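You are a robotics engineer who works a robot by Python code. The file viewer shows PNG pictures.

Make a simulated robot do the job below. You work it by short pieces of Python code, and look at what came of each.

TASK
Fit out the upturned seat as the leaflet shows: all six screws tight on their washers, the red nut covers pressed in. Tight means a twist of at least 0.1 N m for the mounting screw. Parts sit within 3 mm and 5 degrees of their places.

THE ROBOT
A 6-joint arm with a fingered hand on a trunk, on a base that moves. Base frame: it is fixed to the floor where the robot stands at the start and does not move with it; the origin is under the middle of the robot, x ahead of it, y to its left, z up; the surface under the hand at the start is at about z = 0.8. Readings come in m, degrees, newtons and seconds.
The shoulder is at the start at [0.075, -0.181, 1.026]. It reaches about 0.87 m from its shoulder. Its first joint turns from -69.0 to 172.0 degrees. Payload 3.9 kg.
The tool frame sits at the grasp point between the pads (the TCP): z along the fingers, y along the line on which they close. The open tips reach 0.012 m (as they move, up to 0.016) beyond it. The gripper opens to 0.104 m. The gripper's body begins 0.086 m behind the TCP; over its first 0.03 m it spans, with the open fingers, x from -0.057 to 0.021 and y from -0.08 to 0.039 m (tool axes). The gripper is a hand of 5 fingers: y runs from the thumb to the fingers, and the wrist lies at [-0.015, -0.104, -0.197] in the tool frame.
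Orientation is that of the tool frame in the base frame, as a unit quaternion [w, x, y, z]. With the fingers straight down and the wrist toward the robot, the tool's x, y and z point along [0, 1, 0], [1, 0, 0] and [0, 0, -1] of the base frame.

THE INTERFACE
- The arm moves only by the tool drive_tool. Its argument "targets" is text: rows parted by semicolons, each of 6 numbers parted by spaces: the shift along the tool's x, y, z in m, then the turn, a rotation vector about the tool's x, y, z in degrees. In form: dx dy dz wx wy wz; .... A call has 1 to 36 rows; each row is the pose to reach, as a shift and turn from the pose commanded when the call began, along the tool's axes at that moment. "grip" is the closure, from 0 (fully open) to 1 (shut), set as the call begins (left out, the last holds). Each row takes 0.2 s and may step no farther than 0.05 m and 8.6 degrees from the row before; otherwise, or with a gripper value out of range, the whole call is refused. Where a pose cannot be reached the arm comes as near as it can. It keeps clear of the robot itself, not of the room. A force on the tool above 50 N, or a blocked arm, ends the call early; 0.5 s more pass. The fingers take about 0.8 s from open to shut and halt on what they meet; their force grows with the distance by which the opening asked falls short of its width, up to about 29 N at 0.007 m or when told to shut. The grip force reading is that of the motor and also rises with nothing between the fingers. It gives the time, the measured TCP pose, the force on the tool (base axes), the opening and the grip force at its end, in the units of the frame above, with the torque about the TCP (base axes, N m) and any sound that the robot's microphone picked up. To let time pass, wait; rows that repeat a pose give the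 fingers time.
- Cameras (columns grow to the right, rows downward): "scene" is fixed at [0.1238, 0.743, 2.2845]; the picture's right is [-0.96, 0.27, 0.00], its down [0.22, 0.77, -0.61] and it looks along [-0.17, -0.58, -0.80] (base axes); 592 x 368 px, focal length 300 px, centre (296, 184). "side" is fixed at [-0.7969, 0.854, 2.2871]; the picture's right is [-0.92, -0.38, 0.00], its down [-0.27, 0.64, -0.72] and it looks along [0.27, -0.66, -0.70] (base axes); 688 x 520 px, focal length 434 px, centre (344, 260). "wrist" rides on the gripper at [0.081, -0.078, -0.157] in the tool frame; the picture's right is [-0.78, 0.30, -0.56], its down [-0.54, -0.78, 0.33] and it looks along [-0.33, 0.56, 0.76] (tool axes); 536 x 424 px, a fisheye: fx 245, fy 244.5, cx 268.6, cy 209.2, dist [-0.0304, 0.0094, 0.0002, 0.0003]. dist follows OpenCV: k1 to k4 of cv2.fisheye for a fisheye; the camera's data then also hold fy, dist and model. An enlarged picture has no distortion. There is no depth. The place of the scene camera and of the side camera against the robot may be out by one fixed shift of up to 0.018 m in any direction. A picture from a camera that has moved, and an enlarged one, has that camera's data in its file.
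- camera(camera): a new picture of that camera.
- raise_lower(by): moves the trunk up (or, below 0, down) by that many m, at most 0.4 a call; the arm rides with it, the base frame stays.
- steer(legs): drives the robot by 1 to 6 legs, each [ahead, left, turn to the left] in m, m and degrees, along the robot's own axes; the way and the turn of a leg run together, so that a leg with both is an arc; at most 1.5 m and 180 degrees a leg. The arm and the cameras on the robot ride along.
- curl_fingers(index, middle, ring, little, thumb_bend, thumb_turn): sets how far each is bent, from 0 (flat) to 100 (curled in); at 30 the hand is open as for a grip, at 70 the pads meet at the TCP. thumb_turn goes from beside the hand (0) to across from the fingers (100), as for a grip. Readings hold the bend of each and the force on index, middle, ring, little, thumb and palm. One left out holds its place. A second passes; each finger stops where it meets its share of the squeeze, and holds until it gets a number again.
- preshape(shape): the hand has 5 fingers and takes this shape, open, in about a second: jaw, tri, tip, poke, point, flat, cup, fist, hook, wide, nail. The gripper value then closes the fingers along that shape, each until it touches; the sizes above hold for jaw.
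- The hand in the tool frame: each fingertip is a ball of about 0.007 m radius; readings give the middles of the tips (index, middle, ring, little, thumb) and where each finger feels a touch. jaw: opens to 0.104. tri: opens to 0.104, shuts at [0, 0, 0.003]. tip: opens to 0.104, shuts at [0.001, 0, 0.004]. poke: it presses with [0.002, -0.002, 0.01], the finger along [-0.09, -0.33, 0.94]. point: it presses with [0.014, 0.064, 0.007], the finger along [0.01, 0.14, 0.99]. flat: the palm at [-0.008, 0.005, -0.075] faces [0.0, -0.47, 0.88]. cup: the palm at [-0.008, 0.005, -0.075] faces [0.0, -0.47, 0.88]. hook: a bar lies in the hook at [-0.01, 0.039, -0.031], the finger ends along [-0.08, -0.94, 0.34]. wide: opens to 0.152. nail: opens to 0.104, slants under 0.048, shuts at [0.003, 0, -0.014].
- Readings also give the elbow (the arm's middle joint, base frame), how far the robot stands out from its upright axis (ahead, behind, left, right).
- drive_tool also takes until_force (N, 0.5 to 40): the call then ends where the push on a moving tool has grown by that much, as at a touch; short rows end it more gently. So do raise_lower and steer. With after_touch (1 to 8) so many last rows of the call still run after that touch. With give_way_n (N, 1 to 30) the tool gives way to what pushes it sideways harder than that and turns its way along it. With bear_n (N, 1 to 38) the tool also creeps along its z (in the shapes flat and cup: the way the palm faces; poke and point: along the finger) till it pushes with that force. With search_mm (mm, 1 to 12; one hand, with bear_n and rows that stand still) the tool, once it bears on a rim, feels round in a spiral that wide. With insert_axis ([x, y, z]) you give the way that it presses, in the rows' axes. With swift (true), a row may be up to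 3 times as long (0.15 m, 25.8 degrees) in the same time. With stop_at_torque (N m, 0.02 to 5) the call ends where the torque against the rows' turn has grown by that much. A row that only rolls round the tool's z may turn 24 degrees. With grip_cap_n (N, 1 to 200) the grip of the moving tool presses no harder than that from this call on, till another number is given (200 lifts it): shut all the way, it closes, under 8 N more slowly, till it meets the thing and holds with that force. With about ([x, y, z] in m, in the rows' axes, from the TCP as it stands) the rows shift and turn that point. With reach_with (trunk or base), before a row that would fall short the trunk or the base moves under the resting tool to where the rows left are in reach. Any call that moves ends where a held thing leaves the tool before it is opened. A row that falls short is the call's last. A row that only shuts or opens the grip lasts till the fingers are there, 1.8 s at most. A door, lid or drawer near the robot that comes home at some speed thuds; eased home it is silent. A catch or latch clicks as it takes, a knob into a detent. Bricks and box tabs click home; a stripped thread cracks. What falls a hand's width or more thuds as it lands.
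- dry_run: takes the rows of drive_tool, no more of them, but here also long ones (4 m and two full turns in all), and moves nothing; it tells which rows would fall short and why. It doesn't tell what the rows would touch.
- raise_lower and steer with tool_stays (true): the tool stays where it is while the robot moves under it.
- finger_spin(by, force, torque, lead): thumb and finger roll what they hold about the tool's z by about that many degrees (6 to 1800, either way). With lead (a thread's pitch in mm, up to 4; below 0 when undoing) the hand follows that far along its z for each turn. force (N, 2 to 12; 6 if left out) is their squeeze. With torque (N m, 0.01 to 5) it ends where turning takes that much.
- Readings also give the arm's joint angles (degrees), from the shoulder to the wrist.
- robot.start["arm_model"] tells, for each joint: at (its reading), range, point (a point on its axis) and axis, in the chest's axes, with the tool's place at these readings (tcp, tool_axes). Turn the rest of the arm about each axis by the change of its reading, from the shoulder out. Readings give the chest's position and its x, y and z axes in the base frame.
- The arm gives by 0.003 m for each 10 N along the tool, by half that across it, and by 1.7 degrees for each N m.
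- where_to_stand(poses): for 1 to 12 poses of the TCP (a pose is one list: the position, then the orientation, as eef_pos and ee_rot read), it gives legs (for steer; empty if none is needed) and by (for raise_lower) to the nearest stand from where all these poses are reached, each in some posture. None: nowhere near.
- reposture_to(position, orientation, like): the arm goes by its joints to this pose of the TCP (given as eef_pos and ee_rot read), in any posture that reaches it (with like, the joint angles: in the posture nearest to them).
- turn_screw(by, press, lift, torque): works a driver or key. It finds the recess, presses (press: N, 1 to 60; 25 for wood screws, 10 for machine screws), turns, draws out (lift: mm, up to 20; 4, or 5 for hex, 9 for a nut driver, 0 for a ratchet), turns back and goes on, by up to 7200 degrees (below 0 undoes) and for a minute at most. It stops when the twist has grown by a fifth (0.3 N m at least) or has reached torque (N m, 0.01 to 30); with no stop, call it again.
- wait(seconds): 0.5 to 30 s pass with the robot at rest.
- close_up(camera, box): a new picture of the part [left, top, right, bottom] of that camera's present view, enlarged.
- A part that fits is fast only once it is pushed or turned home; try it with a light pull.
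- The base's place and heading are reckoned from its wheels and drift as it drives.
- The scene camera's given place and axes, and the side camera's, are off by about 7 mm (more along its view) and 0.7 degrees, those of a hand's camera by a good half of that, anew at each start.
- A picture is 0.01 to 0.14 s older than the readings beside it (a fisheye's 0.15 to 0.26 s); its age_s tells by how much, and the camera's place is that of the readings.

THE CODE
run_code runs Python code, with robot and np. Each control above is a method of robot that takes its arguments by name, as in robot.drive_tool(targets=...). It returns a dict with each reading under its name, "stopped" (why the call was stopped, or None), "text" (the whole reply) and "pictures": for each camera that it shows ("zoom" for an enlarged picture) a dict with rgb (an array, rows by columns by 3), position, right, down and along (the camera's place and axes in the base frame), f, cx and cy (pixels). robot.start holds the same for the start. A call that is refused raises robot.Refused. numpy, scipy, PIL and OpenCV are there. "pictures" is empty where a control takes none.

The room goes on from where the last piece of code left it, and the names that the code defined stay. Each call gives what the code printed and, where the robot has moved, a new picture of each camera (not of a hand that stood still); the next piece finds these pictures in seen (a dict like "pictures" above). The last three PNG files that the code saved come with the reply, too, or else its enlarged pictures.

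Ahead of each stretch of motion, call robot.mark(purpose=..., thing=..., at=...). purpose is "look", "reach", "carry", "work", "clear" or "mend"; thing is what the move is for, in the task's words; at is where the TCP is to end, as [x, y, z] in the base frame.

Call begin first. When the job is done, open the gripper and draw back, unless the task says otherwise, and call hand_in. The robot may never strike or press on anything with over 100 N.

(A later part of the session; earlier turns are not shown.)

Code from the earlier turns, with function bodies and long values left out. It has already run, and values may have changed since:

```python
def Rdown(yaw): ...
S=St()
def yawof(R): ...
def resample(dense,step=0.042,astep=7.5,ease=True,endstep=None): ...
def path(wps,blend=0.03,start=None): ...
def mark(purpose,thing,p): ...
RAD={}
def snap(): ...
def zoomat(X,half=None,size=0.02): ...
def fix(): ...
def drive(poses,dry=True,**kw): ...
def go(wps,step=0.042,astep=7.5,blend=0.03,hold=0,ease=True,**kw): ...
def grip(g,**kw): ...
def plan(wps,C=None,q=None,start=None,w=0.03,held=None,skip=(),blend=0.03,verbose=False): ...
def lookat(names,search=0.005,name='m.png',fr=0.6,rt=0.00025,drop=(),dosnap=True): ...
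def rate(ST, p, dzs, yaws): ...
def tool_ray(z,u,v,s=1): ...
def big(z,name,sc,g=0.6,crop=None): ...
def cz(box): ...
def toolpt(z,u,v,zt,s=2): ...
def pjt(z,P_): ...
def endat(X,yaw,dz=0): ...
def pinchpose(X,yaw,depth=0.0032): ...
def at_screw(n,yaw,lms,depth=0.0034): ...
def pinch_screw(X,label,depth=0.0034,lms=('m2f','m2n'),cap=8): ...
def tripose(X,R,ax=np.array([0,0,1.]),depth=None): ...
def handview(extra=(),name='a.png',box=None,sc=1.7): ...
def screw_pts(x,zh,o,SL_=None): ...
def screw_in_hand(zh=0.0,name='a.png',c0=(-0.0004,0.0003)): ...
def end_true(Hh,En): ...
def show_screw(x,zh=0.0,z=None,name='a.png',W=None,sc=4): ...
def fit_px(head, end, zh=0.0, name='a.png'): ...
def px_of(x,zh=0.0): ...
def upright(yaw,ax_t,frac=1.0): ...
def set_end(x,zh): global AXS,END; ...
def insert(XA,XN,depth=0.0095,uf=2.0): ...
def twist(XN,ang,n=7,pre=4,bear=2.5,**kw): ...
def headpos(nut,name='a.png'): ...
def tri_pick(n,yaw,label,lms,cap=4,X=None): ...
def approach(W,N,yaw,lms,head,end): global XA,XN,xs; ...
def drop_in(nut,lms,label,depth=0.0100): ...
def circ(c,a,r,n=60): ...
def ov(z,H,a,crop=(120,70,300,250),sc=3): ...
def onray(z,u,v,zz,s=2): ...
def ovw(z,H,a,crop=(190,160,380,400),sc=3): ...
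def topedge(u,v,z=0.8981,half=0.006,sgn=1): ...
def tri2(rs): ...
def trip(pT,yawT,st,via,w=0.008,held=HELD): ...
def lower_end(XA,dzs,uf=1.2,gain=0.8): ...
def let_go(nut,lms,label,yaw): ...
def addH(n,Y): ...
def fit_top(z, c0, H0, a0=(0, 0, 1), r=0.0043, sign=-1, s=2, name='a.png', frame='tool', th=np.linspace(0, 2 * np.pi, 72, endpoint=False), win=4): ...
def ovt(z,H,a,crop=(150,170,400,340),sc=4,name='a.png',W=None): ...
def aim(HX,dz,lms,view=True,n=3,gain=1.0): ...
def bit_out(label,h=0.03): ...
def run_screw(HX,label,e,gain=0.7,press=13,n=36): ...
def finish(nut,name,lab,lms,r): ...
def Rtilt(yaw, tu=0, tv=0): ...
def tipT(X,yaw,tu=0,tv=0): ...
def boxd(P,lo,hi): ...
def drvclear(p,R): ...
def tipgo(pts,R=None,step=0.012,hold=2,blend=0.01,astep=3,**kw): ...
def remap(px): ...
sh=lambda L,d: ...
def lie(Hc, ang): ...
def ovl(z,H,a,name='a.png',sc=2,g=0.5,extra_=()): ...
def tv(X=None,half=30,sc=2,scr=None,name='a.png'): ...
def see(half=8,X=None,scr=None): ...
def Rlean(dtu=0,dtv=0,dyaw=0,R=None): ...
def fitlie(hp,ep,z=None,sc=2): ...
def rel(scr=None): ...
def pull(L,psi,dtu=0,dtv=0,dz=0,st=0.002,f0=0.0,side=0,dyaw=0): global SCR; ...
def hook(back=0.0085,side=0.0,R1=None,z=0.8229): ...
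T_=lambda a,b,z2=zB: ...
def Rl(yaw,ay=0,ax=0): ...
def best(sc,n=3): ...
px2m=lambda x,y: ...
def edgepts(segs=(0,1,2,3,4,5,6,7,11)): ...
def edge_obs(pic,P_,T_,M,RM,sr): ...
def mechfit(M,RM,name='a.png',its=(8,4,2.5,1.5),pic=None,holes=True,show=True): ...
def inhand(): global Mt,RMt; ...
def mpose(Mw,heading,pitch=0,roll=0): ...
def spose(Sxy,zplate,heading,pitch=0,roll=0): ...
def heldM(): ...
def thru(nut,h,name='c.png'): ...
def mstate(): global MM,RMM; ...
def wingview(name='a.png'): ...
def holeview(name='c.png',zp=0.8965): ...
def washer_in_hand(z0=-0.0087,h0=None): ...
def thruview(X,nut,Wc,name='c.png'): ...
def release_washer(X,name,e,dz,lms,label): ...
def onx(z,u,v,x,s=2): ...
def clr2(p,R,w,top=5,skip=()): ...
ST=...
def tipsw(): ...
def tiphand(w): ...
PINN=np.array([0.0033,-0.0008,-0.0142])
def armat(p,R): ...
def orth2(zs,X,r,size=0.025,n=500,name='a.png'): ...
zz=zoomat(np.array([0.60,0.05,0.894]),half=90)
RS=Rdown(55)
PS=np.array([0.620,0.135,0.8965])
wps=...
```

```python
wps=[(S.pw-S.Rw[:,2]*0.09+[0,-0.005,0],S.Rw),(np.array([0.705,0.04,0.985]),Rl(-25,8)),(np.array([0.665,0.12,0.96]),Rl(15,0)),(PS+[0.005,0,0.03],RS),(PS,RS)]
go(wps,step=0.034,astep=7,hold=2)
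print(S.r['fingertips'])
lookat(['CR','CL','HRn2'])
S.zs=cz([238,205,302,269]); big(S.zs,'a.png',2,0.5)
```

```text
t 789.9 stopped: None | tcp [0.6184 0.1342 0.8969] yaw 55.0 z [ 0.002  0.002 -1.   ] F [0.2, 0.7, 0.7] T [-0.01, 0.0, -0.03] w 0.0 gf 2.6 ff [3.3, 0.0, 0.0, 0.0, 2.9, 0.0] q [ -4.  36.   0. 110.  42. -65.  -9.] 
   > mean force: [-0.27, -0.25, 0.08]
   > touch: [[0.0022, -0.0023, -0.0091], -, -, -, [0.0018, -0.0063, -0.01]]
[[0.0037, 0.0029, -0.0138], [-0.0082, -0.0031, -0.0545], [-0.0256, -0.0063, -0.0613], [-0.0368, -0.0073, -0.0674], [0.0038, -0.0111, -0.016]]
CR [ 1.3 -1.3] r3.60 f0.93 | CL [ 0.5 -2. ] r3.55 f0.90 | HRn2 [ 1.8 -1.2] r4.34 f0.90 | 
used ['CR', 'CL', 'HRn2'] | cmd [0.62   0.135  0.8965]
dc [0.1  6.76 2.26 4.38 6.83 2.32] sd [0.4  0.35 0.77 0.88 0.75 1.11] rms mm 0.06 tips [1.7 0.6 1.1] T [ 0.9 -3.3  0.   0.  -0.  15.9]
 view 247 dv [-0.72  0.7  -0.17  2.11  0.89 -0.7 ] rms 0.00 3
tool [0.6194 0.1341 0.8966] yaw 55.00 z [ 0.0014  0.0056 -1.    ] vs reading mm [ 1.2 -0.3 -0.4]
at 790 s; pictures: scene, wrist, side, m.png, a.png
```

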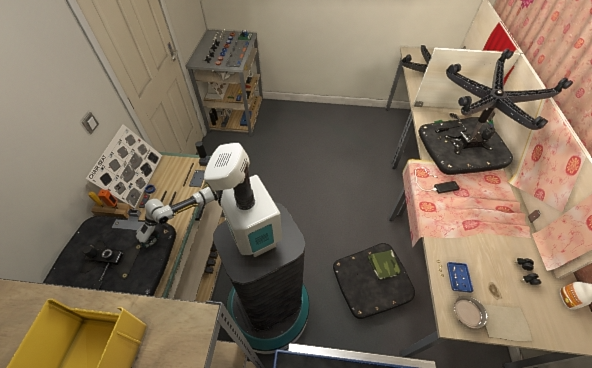

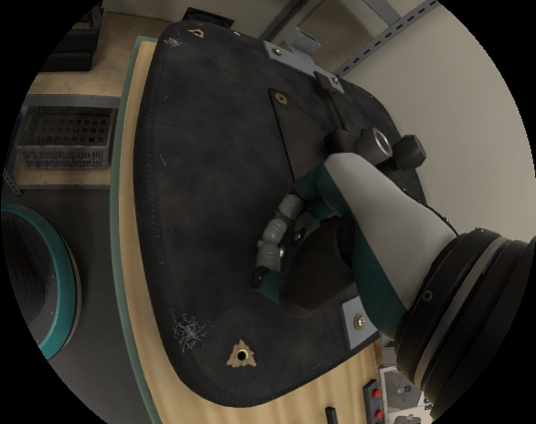

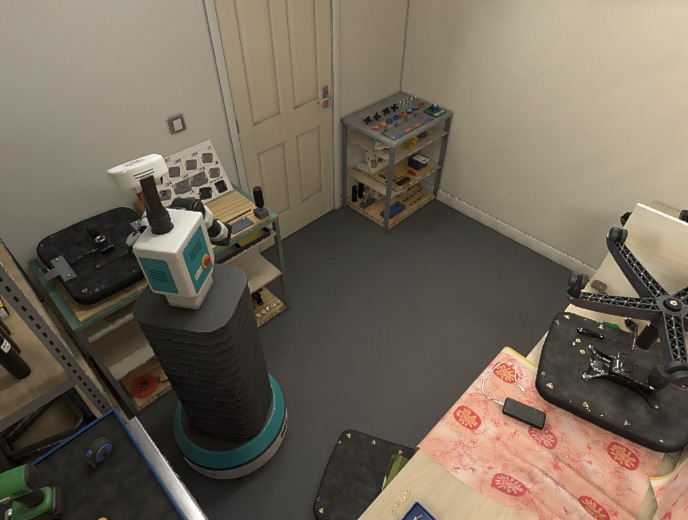

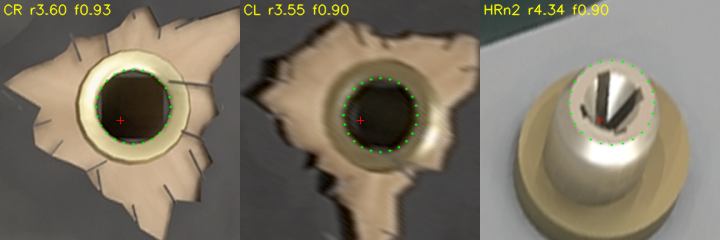

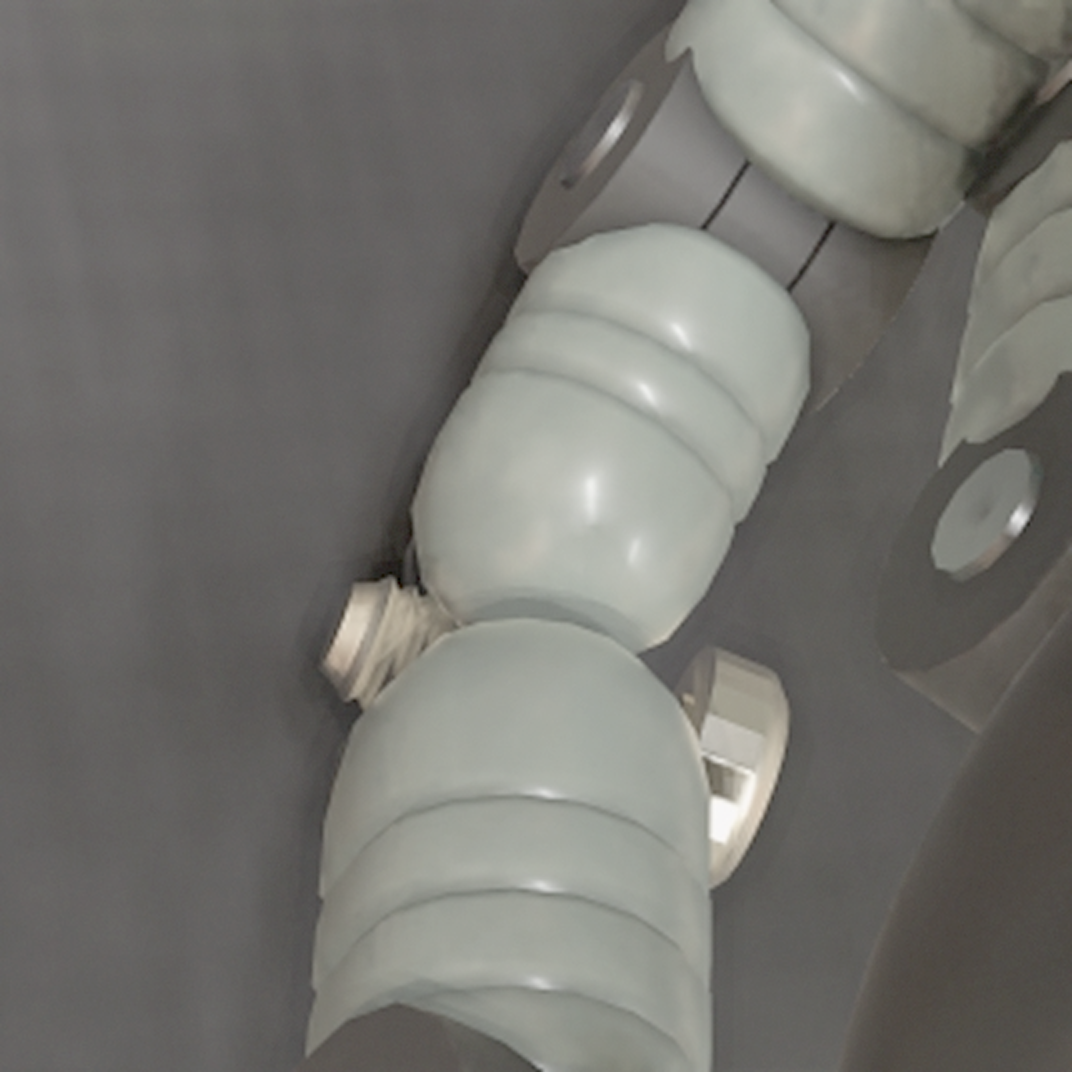

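```python
p0=S.pw.copy(); R0=S.Rw.copy()
r=drive([(np.array([p0[0],p0[1],z]),R0) for z in(0.8945,0.8925,0.891,0.8895,0.8885)],dry=False,until_force=1.5)
r=grip(0.79); print(r['fingertips'])
lookat(['CR','CL','HRn2'])
S.zt=cz([232,205,308,281]); big(S.zt,'a.png',2,0.5)
```

```text
t 791.3 stopped: None | tcp [0.618  0.1351 0.8894] yaw 55.0 z [ 0.002  0.004 -1.   ] F [0.3, -0.2, 0.3] T [-0.01, 0.0, -0.02] w 0.0 gf 2.8 ff [3.4, 0.0, 0.0, 0.1, 2.9, 0.0] q [ -4.  35.   0. 109.  41. -65. -10.] 
   > touch: [[0.0024, -0.0021, -0.0085], -, -, -, [0.0021, -0.0057, -0.0098]]
t 792.6 stopped: None | tcp [0.6179 0.135  0.8894] yaw 55.0 z [ 0.002  0.004 -1.   ] F [0.6, 0.0, 0.4] T [-0.03, 0.0, 0.0] w 0.0217 gf 0.1 ff [0.1, 0.0, 0.0, 0.0, 0.0, 0.1] q [ -4.  35.   0. 109.  41. -65. -10.] 
   > mean force: [0.08, 0.1, 0.34]
[[0.002, 0.0184, -0.013], [-0.0079, -0.0049, -0.0477], [-0.0242, -0.0063, -0.0558], [-0.0361, -0.0079, -0.0611], [0.0026, -0.0189, -0.015]]
CR [-1.4 -0.8] r3.58 f0.99 | CL [-1.8 -3.2] r3.53 f0.90 | HRn2 [-3.6 -0.5] r4.82 f0.46 | 
used ['CR', 'CL'] | cmd [0.6194 0.1341 0.8885]
dc [0.11 6.75 2.29 4.36 6.85 2.37] sd [0.4  0.35 0.77 0.88 0.74 1.11] rms mm 0.06 tips [1.7 0.6 1.1] T [ 1.1 -3.1  0.   0.  -0.  15.8]
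 view 248 dv [ 0.84  0.63  0.53  1.63 -1.13 -0.24] rms 0.00 2
tool [0.6193 0.1345 0.8879] yaw 54.96 z [ 0.0031  0.0065 -1.    ] vs reading mm [ 1.3 -0.7 -1.6]
at 793 s; pictures: scene, wrist, side, m.png, a.png
```

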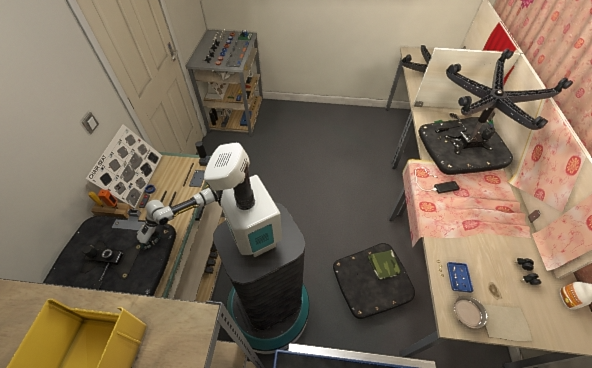

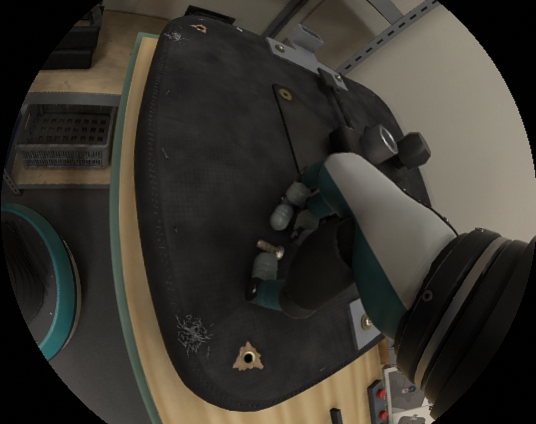

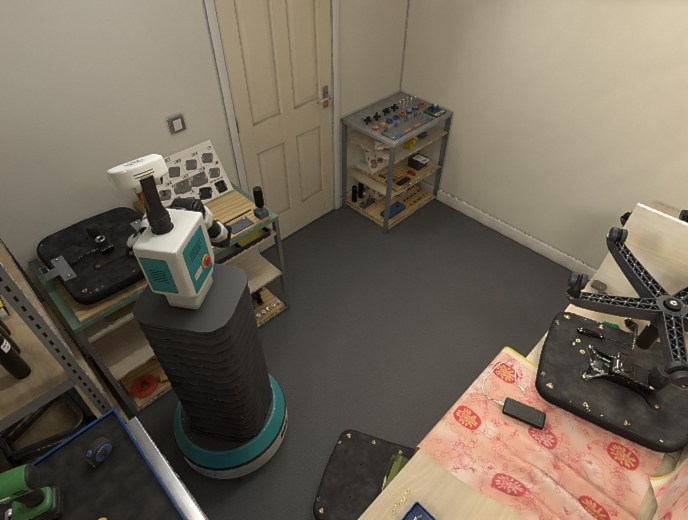

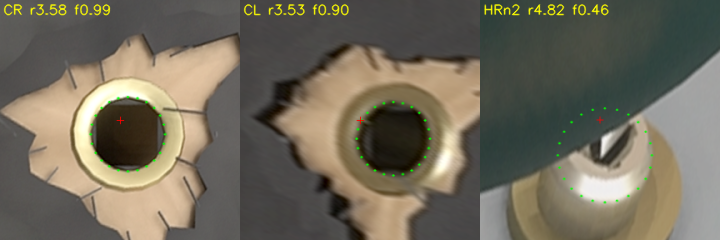

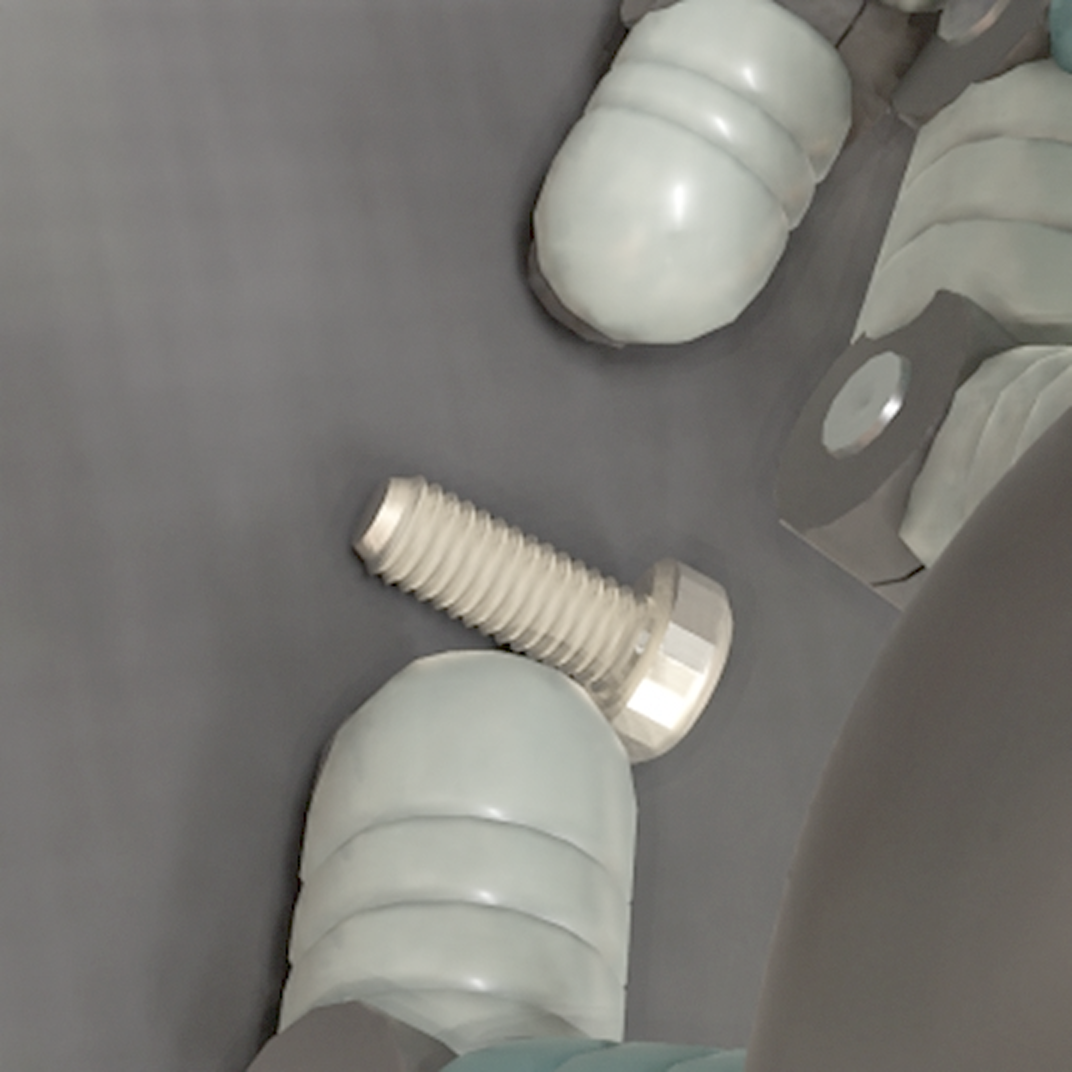

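```python
def fitlie2(up,ep,z,z0,sc=2):
    # up: centre of the head's underside, ep: centre of the end
    U=onray(z,*up,z0+0.0055,sc); E=onray(z,*ep,z0+0.0028,sc); d=E-U; ang=np.degrees(np.arctan2(d[1],d[0])); a=lie(U,ang)[1]; H=U-a*0.0044
    print('head',H.round(4),'heading %.1f shank %.1f'%(ang,np.linalg.norm(d)*1000)); return H,a
ZS=0.894
Hl,al=fitlie2((643,657),(378,519),S.zt,ZS); hdg=np.degrees(np.arctan2(al[1],al[0]))
ovl(S.zt,Hl,al,name='b.png',extra_=tipsw())
print('index',toolpt(S.zt,660,222,-0.013)*1000,'r',125/2/pjt(S.zt,[0.002,0.018,-0.013])[1]*1000,' thumb',toolpt(S.zt,478,812,-0.015)*1000,'r',160/2/pjt(S.zt,[0.002,-0.018,-0.015])[1]*1000)
```

```text
head [0.6249 0.1241 0.9003] heading 144.5 shank 16.5
index [  1.8937  18.2215 -13.    ] r 7.066003903860973  thumb [  2.2286 -19.2729 -15.    ] r 7.995787344819629
at 793 s; pictures: b.png
```

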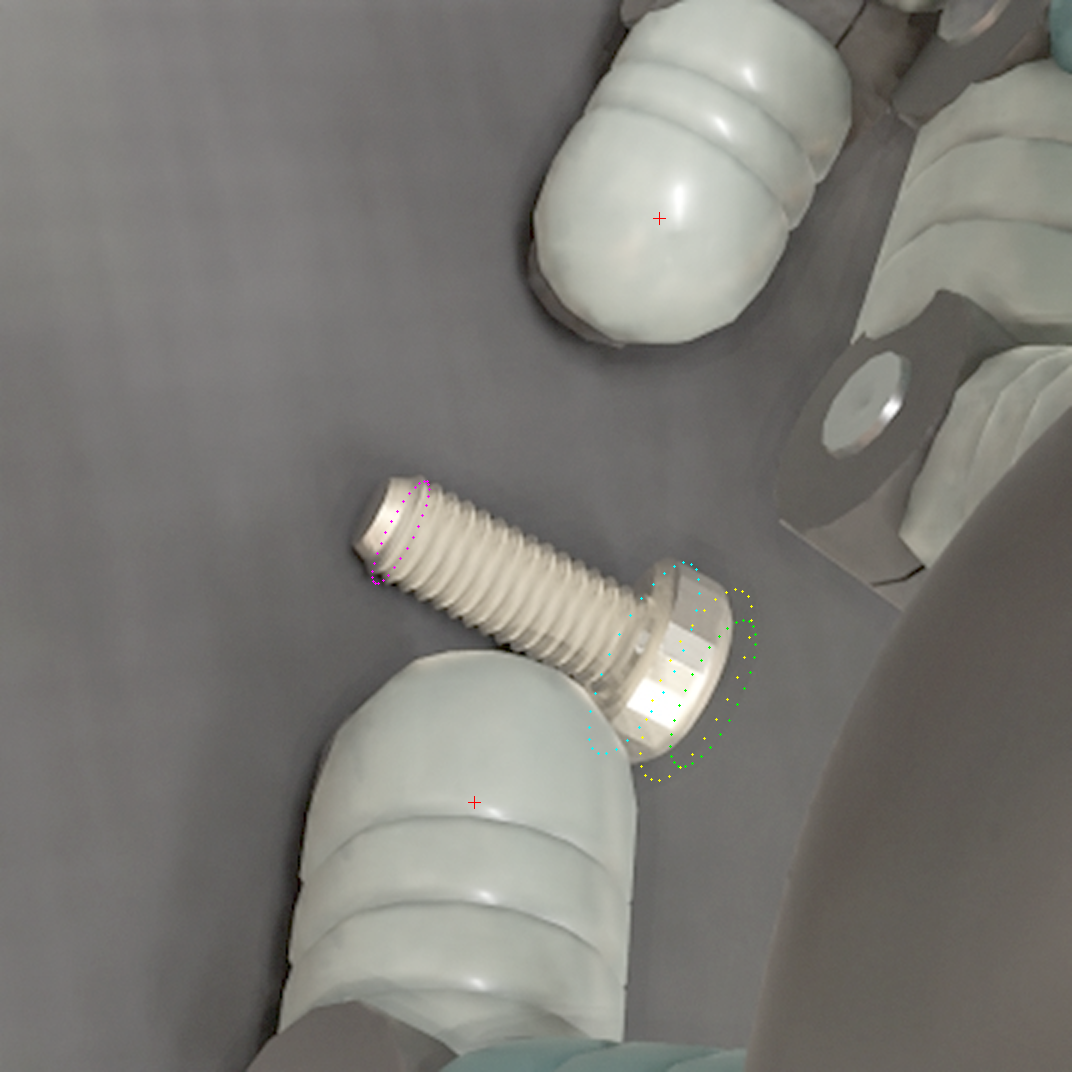

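```python
Hl=Hl+al*0.0012
print(S.Rw.T@(Hl-S.pw)*1000)
PINN=np.array([0.003,-0.0005,-0.0143])
def headgrip(H,a,z0,ax=0.0024,hb=0.0092):
    G=H+a*ax; ah=np.r_[a[:2],0]/np.linalg.norm(a[:2]); dz=z0+hb-G[2]; return G+[0,0,dz]+ah*dz*0.171/0.985
Gp=headgrip(Hl,al,ZS); Rp=Rl(hdg-90,30); Pp=Gp-Rp@PINN; print(clr2(Pp,Rp,0.011,top=2))
mark('reach','screw for the mechanism, by its head',Pp)
G0=S.pw+S.Rw@PINN; yw=hdg-90; ps=[]
for t in (0.15,0.4,0.65,0.85,1,1,1):
    R=Rl(yw,30*t); G=G0+(Gp-G0)*t+S.Rw[:,1]*0+[0,0,0.003*min(1,t*4)]
    off=(Gp-G0)@Rp[:,1]*Rp[:,1]; G=G+off*(min(1,t*2.5)-t)
    ps.append((G-R@PINN,R))
drive(ps)
lookat(['CR','CL','HRn2'])
S.zt=cz([232,205,308,281]); ovl(S.zt,Hl,al,name='b.png',extra_=tipsw()); print(S.r['fingertips'],'want',Pp)
```

```text
[ -9.2959  -5.2296 -12.2447]
seat 5.7(rDIP), mbox 84.9(iPIP)
t 794.4 stopped: None | tcp [0.6178 0.1299 0.8936] yaw 54.5 z [-0.407  0.288 -0.867] F [-0.1, 0.1, 0.8] T [0.01, 0.06, 0.01] w 0.0218 gf 0.1 ff [0.0, 0.1, 0.1, 0.0, 0.0, 0.1] q [  4.  45.   0.  90.  83. -68. -16.] 
   > mean force: [-0.29, 0.28, -0.26]
CR [ 0.  -0.5] r3.67 f0.89 | CL [0.2 2.6] r3.59 f0.83 | 
used ['CR', 'CL'] | cmd [0.6181 0.1296 0.8923]
dc [0.11 6.76 2.37 4.26 6.89 2.47] sd [0.39 0.34 0.74 0.87 0.74 1.1 ] rms mm 0.06 tips [1.8 0.6 1.1] T [ 1.1 -3.1  0.  -0.  -0.  15.8]
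 view 249 dv [-0.    0.64 -0.92 -1.45  0.02  0.36] rms 0.01 2
tool [0.6185 0.1304 0.8931] yaw 54.54 z [-0.4082  0.2885 -0.8661] vs reading mm [ 0.7  0.4 -0.5]
[[0.002, 0.0184, -0.013], [-0.0079, -0.0049, -0.0477], [-0.025, -0.0075, -0.055], [-0.0361, -0.0079, -0.0611], [0.0026, -0.0189, -0.015]] want [0.6181 0.1296 0.8893]
at 794 s; pictures: scene, wrist, side, m.png, b.png
```

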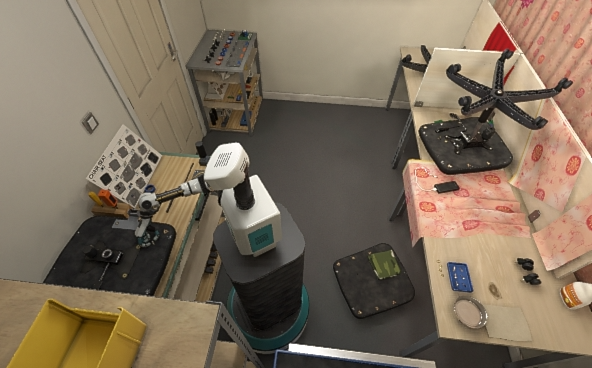

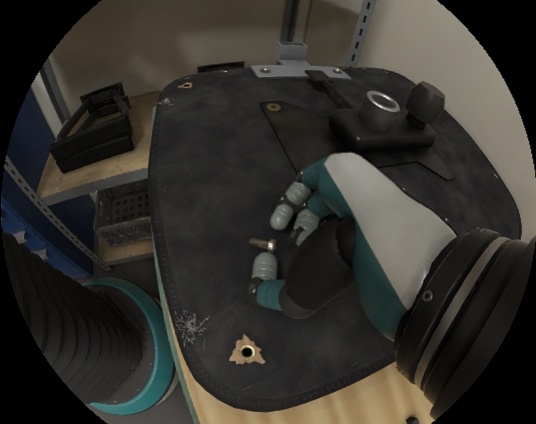

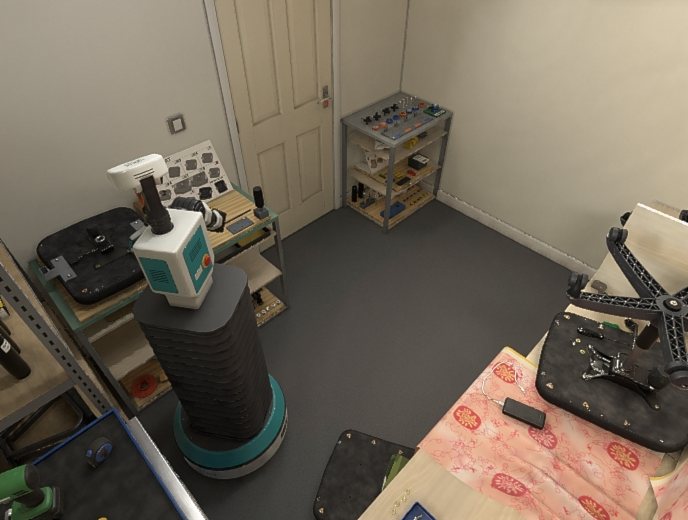

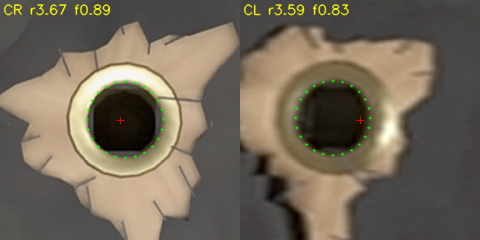

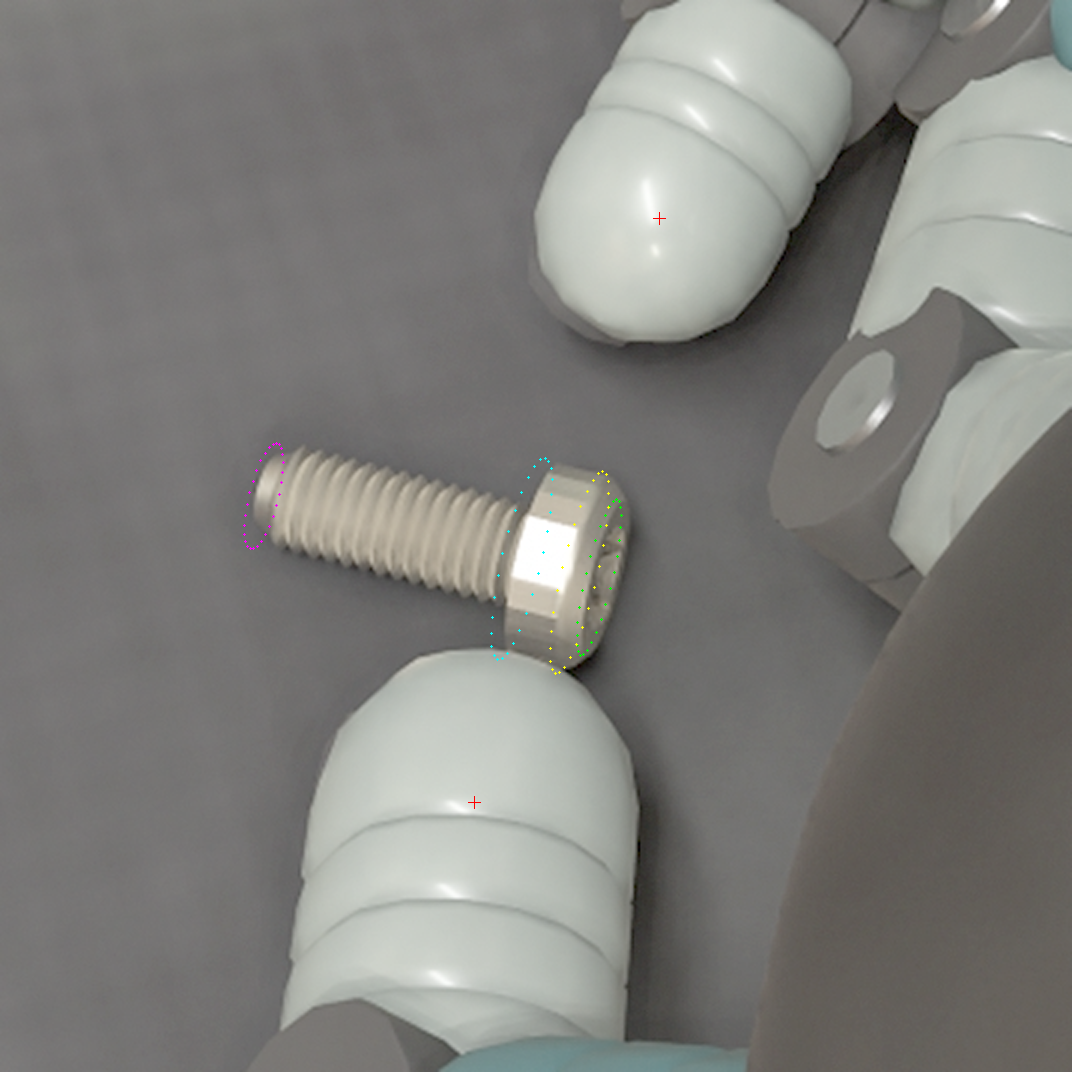

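```python
Hl,al=fitlie2((533,561),(268,495),S.zt,ZS); hdg=np.degrees(np.arctan2(al[1],al[0]))
Gp=headgrip(Hl,al,ZS); Rp=Rl(hdg-90,30); Pp=Gp-Rp@PINN; print('want',Pp,'from',S.pw)
drive([(Pp+[0,0,0.002],Rp),(Pp+[0,0,0.0003],Rp),(Pp-[0,0,0.0008],Rp),(Pp-[0,0,0.0008],Rp),(Pp-[0,0,0.0008],Rp)],dry=False)
lookat(['CR','CL','HRn2'])
S.zt=cz([232,205,308,281]); ovl(S.zt,Hl,al,name='b.png',extra_=tipsw()); print(S.r['fingertips'],'want',Pp)
```

```text
head [0.6244 0.1243 0.9003] heading 144.0 shank 15.5
want [0.6186 0.1291 0.8893] from [0.6185 0.1304 0.8931]
t 795.4 stopped: None | tcp [0.6165 0.1289 0.888 ] yaw 54.0 z [-0.404  0.292 -0.867] F [0.1, -1.3, -0.9] T [0.01, 0.01, 0.0] w 0.0218 gf 0.1 ff [0.0, 0.0, 0.1, 0.0, 0.0, 0.0] q [  4.  44.   0.  90.  83. -67. -16.] 
   > mean force: [0.44, -0.24, -0.05]
CR [ 0.2 -0.3] r3.66 f0.96 | CL [0.7 2.9] r3.60 f0.81 | 
used ['CR', 'CL'] | cmd [0.6186 0.1291 0.8885]
dc [0.11 6.76 2.45 4.16 6.92 2.56] sd [0.39 0.34 0.73 0.86 0.74 1.1 ] rms mm 0.06 tips [1.8 0.6 1.1] T [ 1.2 -3.1  0.  -0.  -0.  15.9]
 view 250 dv [-0.15  0.52 -0.9  -1.61  0.2   1.11] rms 0.01 2
tool [0.6184 0.1279 0.8887] yaw 54.08 z [-0.4063  0.2924 -0.8657] vs reading mm [ 1.8 -1.   0.7]
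[[0.002, 0.0184, -0.013], [-0.0079, -0.0049, -0.0477], [-0.025, -0.0075, -0.055], [-0.0361, -0.0079, -0.0611], [0.0026, -0.0189, -0.015]] want [0.6186 0.1291 0.8893]
at 795 s; pictures: scene, wrist, side, m.png, b.png
```

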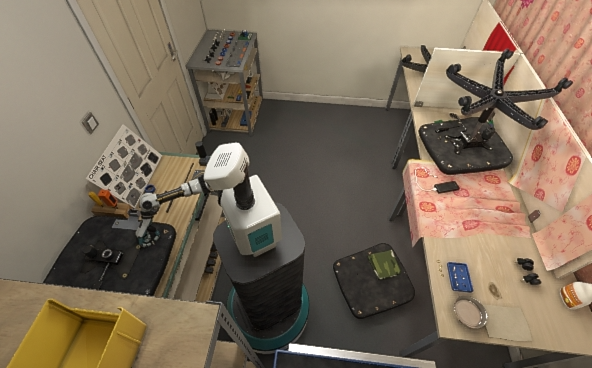

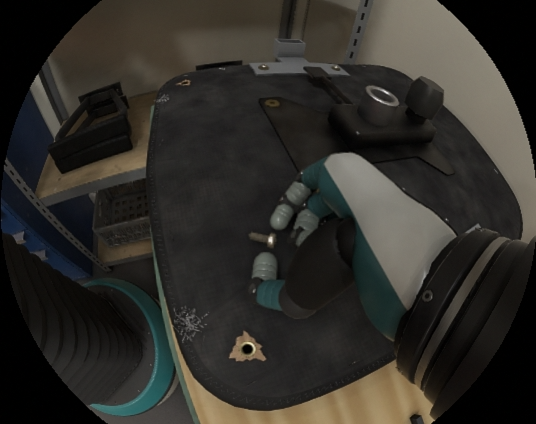

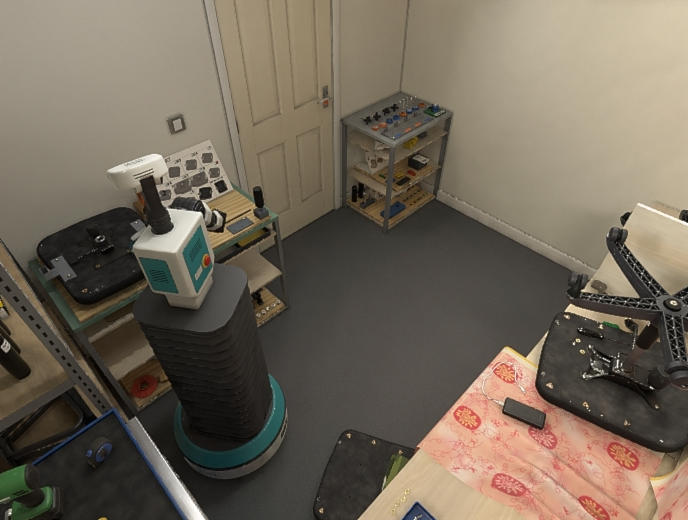

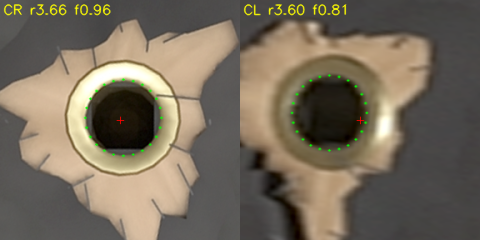

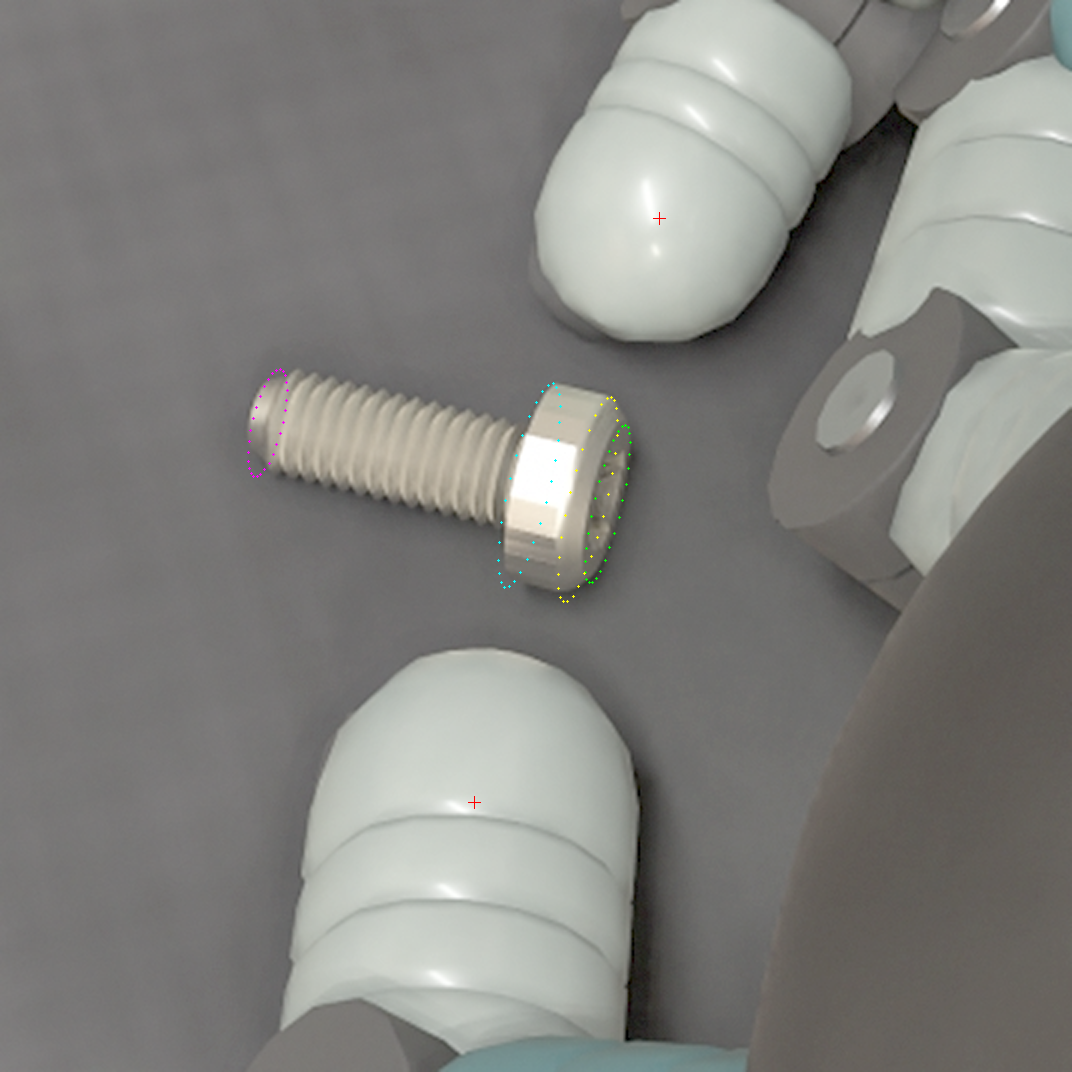

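```python
R0=S.Rw.copy(); p=S.pw+[0,0,-0.001]+R0[:,1]*0.0005
drive([(p,R0)]*2,dry=False)
r=drive([(p,R0)]*3,dry=False,grip=1.0,grip_cap_n=4); print(r['fingertips'])
snap(); fix()
S.zt=cz([232,205,308,281]); ovl(S.zt,Hl,al,name='b.png',extra_=tipsw())
```

```text
t 795.9 stopped: None | tcp [0.6182 0.1282 0.8876] yaw 54.0 z [-0.404  0.291 -0.867] F [-0.2, 0.2, 0.5] T [-0.02, -0.03, 0.01] w 0.0218 gf 0.0 ff [0.4, 0.0, 0.0, 0.0, 0.1, 0.1] q [  4.  44.   0.  89.  83. -67. -16.] 
   > touch: [[-0.0029, 0.0219, -0.0078], -, -, -, -]
t 797.7 stopped: None | tcp [0.6182 0.1285 0.888 ] yaw 54.0 z [-0.404  0.291 -0.867] F [-0.2, -1.0, 0.7] T [-0.04, -0.01, 0.04] w 0.0047 gf 3.9 ff [3.5, 0.0, 0.1, 0.0, 3.1, 0.0] q [  4.  44.   0.  89.  83. -67. -16.] 
   > mean force: [0.18, -0.02, 0.44]
   > touch: [[0.0032, 0.0032, -0.012], -, -, -, [0.0026, -0.0066, -0.0131]]
[[0.0039, 0.0081, -0.0125], [-0.0078, -0.0038, -0.0536], [-0.0251, -0.0057, -0.0624], [-0.0363, -0.0067, -0.0673], [0.0036, -0.0134, -0.0156]]
tool [0.6185 0.1293 0.8891] yaw 54.14 z [-0.4076  0.2924 -0.8651] vs reading mm [0.3 0.8 1.1]
at 798 s; pictures: scene, wrist, side, b.png
```

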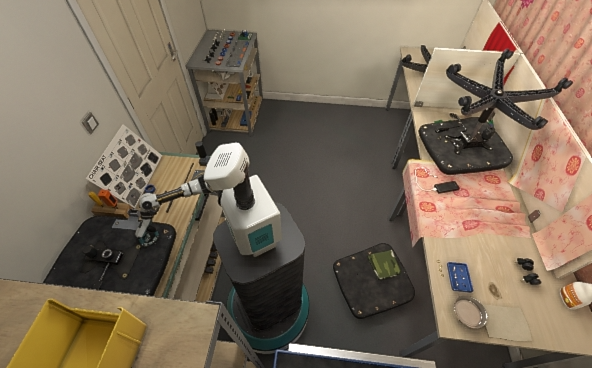

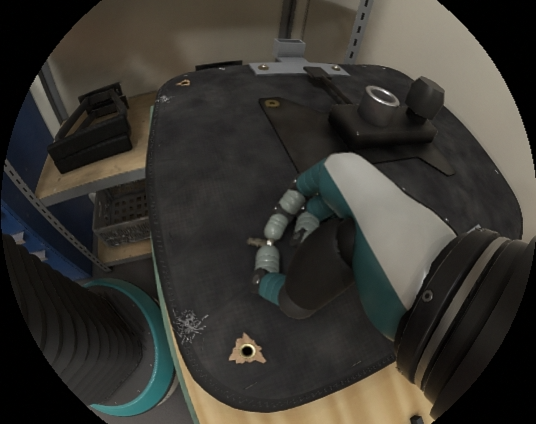

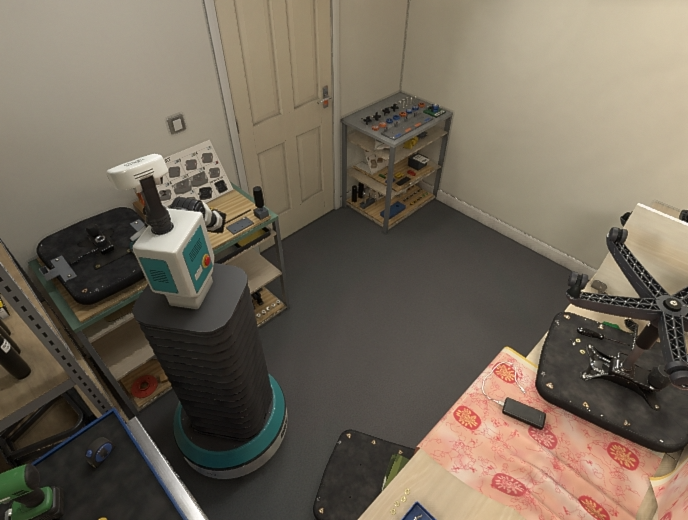

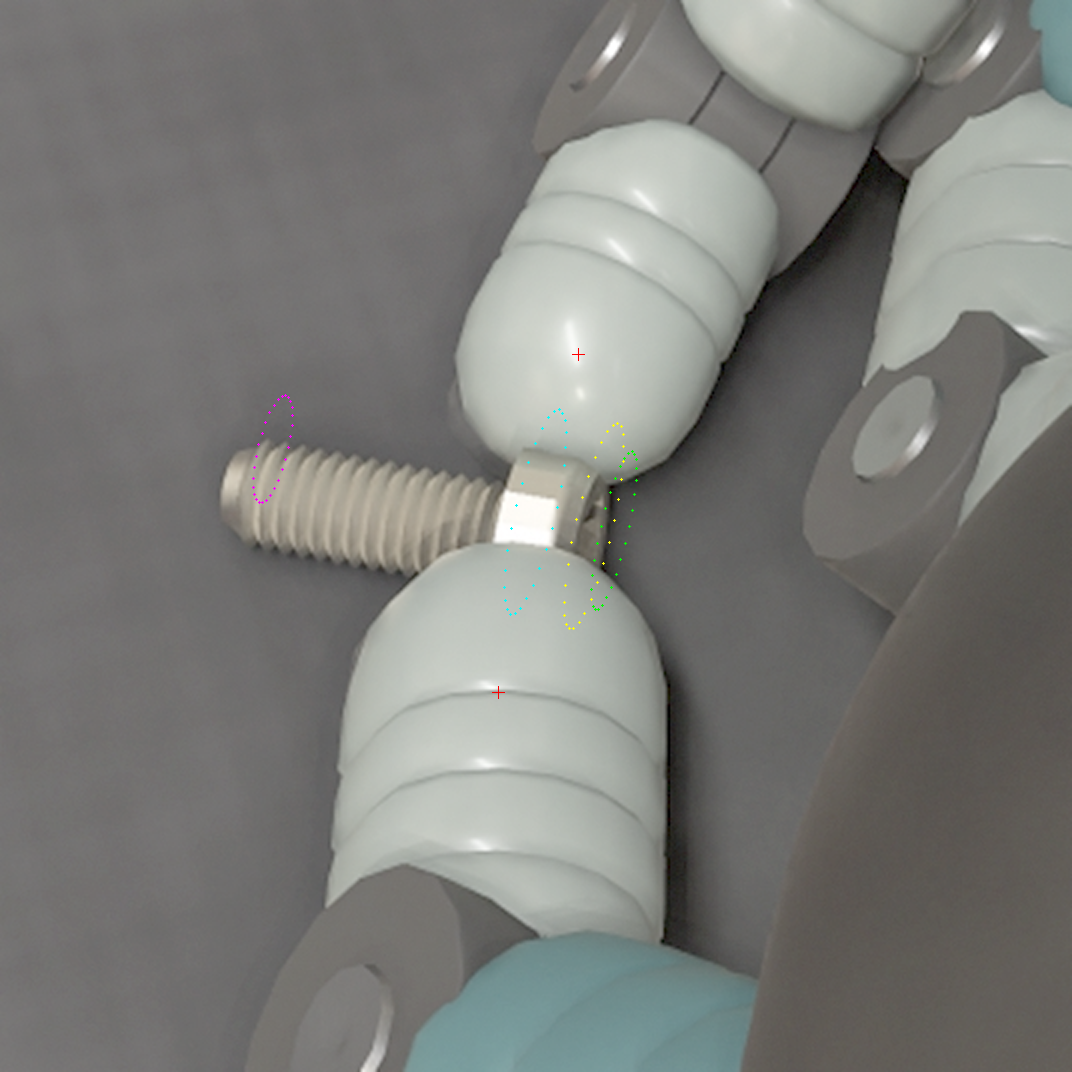

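```python
G0=S.pw+S.Rw@PINN; yw=yawof(S.Rw); mark('carry','screw into the mechanism\'s right hole',np.array([0.69,0.155,0.91]))
ps=[]
for dz,ay in((0.002,30),(0.005,30),(0.010,29),(0.016,26),(0.021,21),(0.025,15),(0.027,9),(0.028,4),(0.028,2),(0.028,2),(0.028,2)):
    R=Rl(yw,ay); ps.append((G0+[0,0,dz]+np.array([0.012,0.005,0])*(30-ay)/28-R@PINN,R))
r=drive(ps); print(r['fingertips'])
snap(); fix()
S.zt=cz([232,205,308,281]); big(S.zt,'a.png',2,0.5)
```

```text
t 800.0 stopped: None | tcp [0.636  0.129  0.9149] yaw 53.9 z [-0.024  0.015 -1.   ] F [0.5, 0.0, -0.7] T [0.02, 0.02, 0.0] w 0.004 gf 2.8 ff [2.6, 0.0, 0.0, 0.0, 2.7, 0.1] q [ -1.  39.   0. 108.  46. -67.  -7.] 
   > mean force: [0.35, -0.18, 0.1]
   > touch: [[0.0026, 0.0029, -0.0111], -, -, -, [0.002, -0.0064, -0.0125]]
[[0.0039, 0.0081, -0.0125], [-0.0078, -0.0038, -0.0536], [-0.0251, -0.0057, -0.0624], [-0.0363, -0.0067, -0.0673], [0.0036, -0.0134, -0.0156]]
tool [0.636  0.1294 0.9135] yaw 53.85 z [-0.0264  0.0177 -0.9995] vs reading mm [ 0.   0.4 -1.4]
at 800 s; pictures: scene, wrist, side, a.png
```

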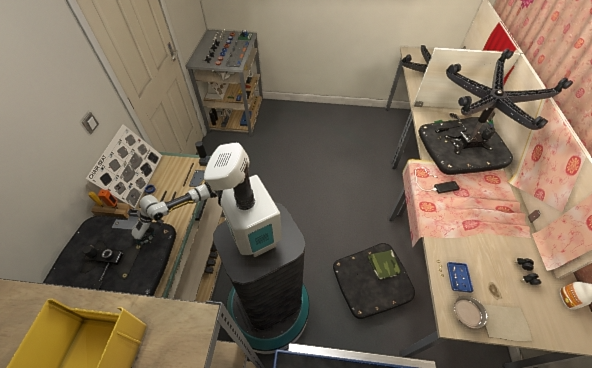

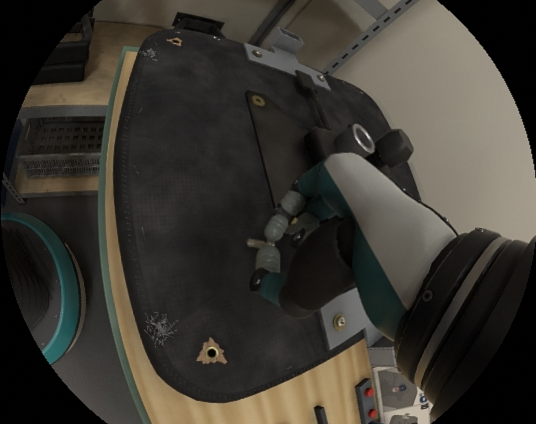

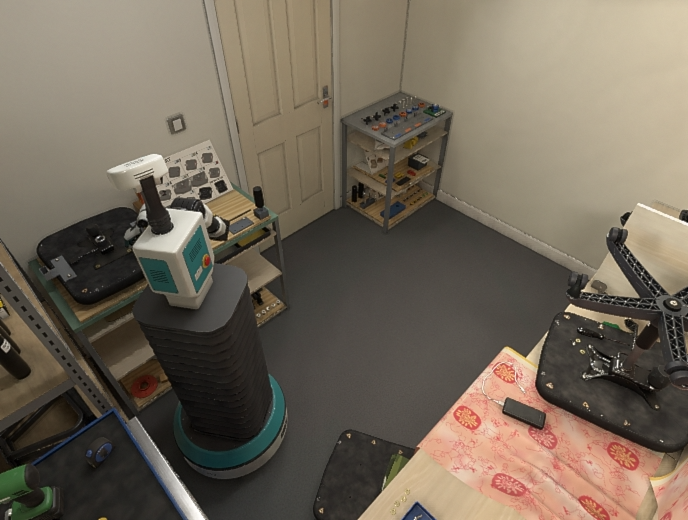

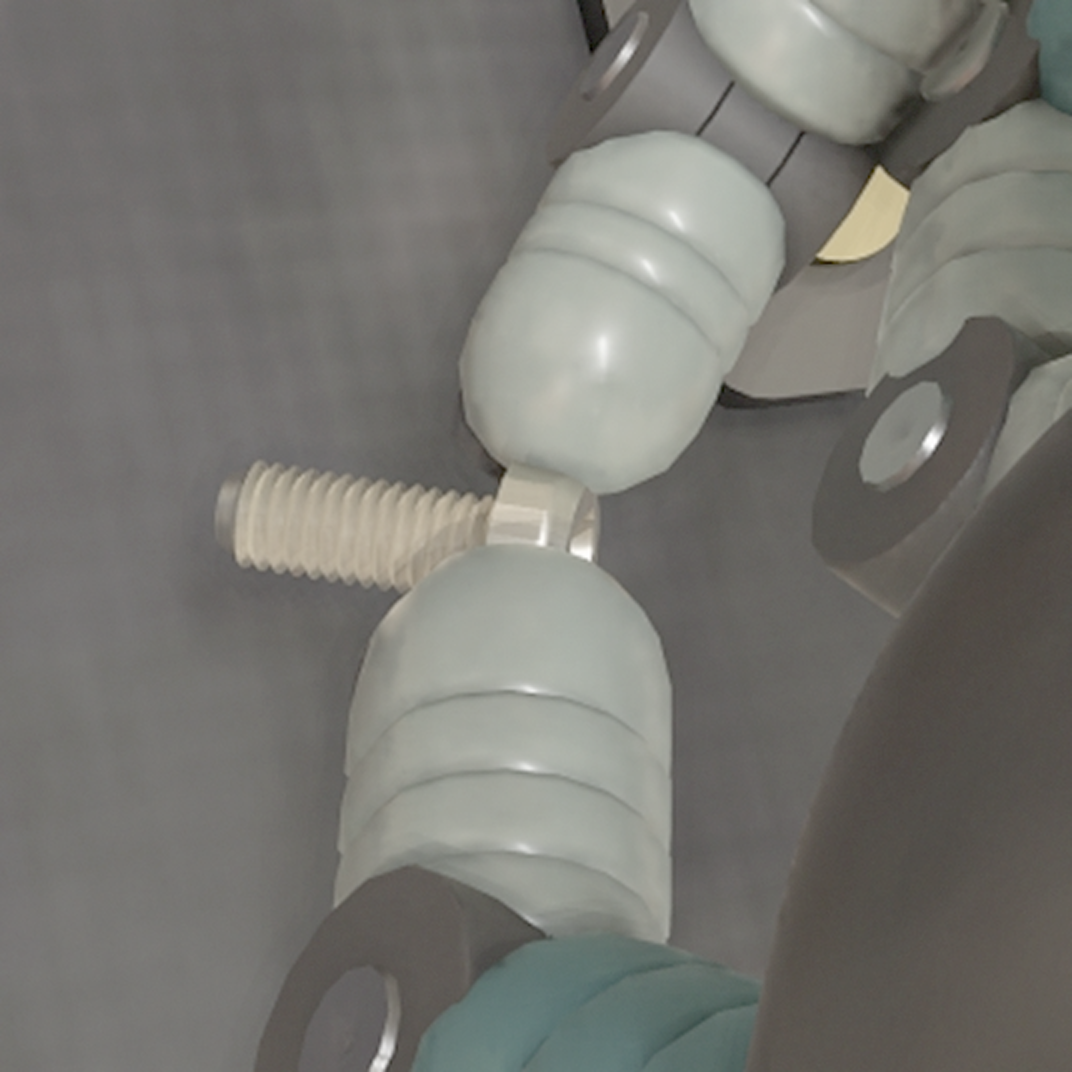

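```python
a_pr=R0.T@al; H_pr=R0.T@(Hl-(G0-R0@PINN)); print('prior',a_pr,H_pr*1000)
def fit_hand(z,hp,ep,Hd,tilt_prior,sc=2):
    # head top on the ray through hp at the depth of Hd; end on the ray through ep with the axis' view component as in the prior
    o,d1=tool_ray(z,*hp,sc); _,d2=tool_ray(z,*ep,sc); d1=d1/np.linalg.norm(d1); d2=d2/np.linalg.norm(d2)
    H=o+d1*((Hd-o)@d1); s=(H+tilt_prior*0.0195-o)@d2; E=o+d2*s; a=E-H; L=np.linalg.norm(a); print('H',(H*1000).round(2),'E',(E*1000).round(2),'axis',(a/L).round(3),'len %.2f'%(L*1000),'angle to view %.1f'%np.degrees(np.arccos(a@d1/L))); return H,a/L,E
Ht,at,Et=fit_hand(S.zt,(582,561),(226,511),np.array([0.001,-0.0017,-0.0122]),a_pr)
ovl(S.zt,S.pw+S.Rw@Ht,S.Rw@at,name='b.png')
```

```text
prior [0.7671 0.0024 0.6411] [ -1.0717  -0.6391 -13.5065]
H [ -0.39  -2.66 -12.42] E [14.33 -4.35  0.86] axis [ 0.74  -0.085  0.667] len 19.90 angle to view 80.3
at 800 s; pictures: b.png
```

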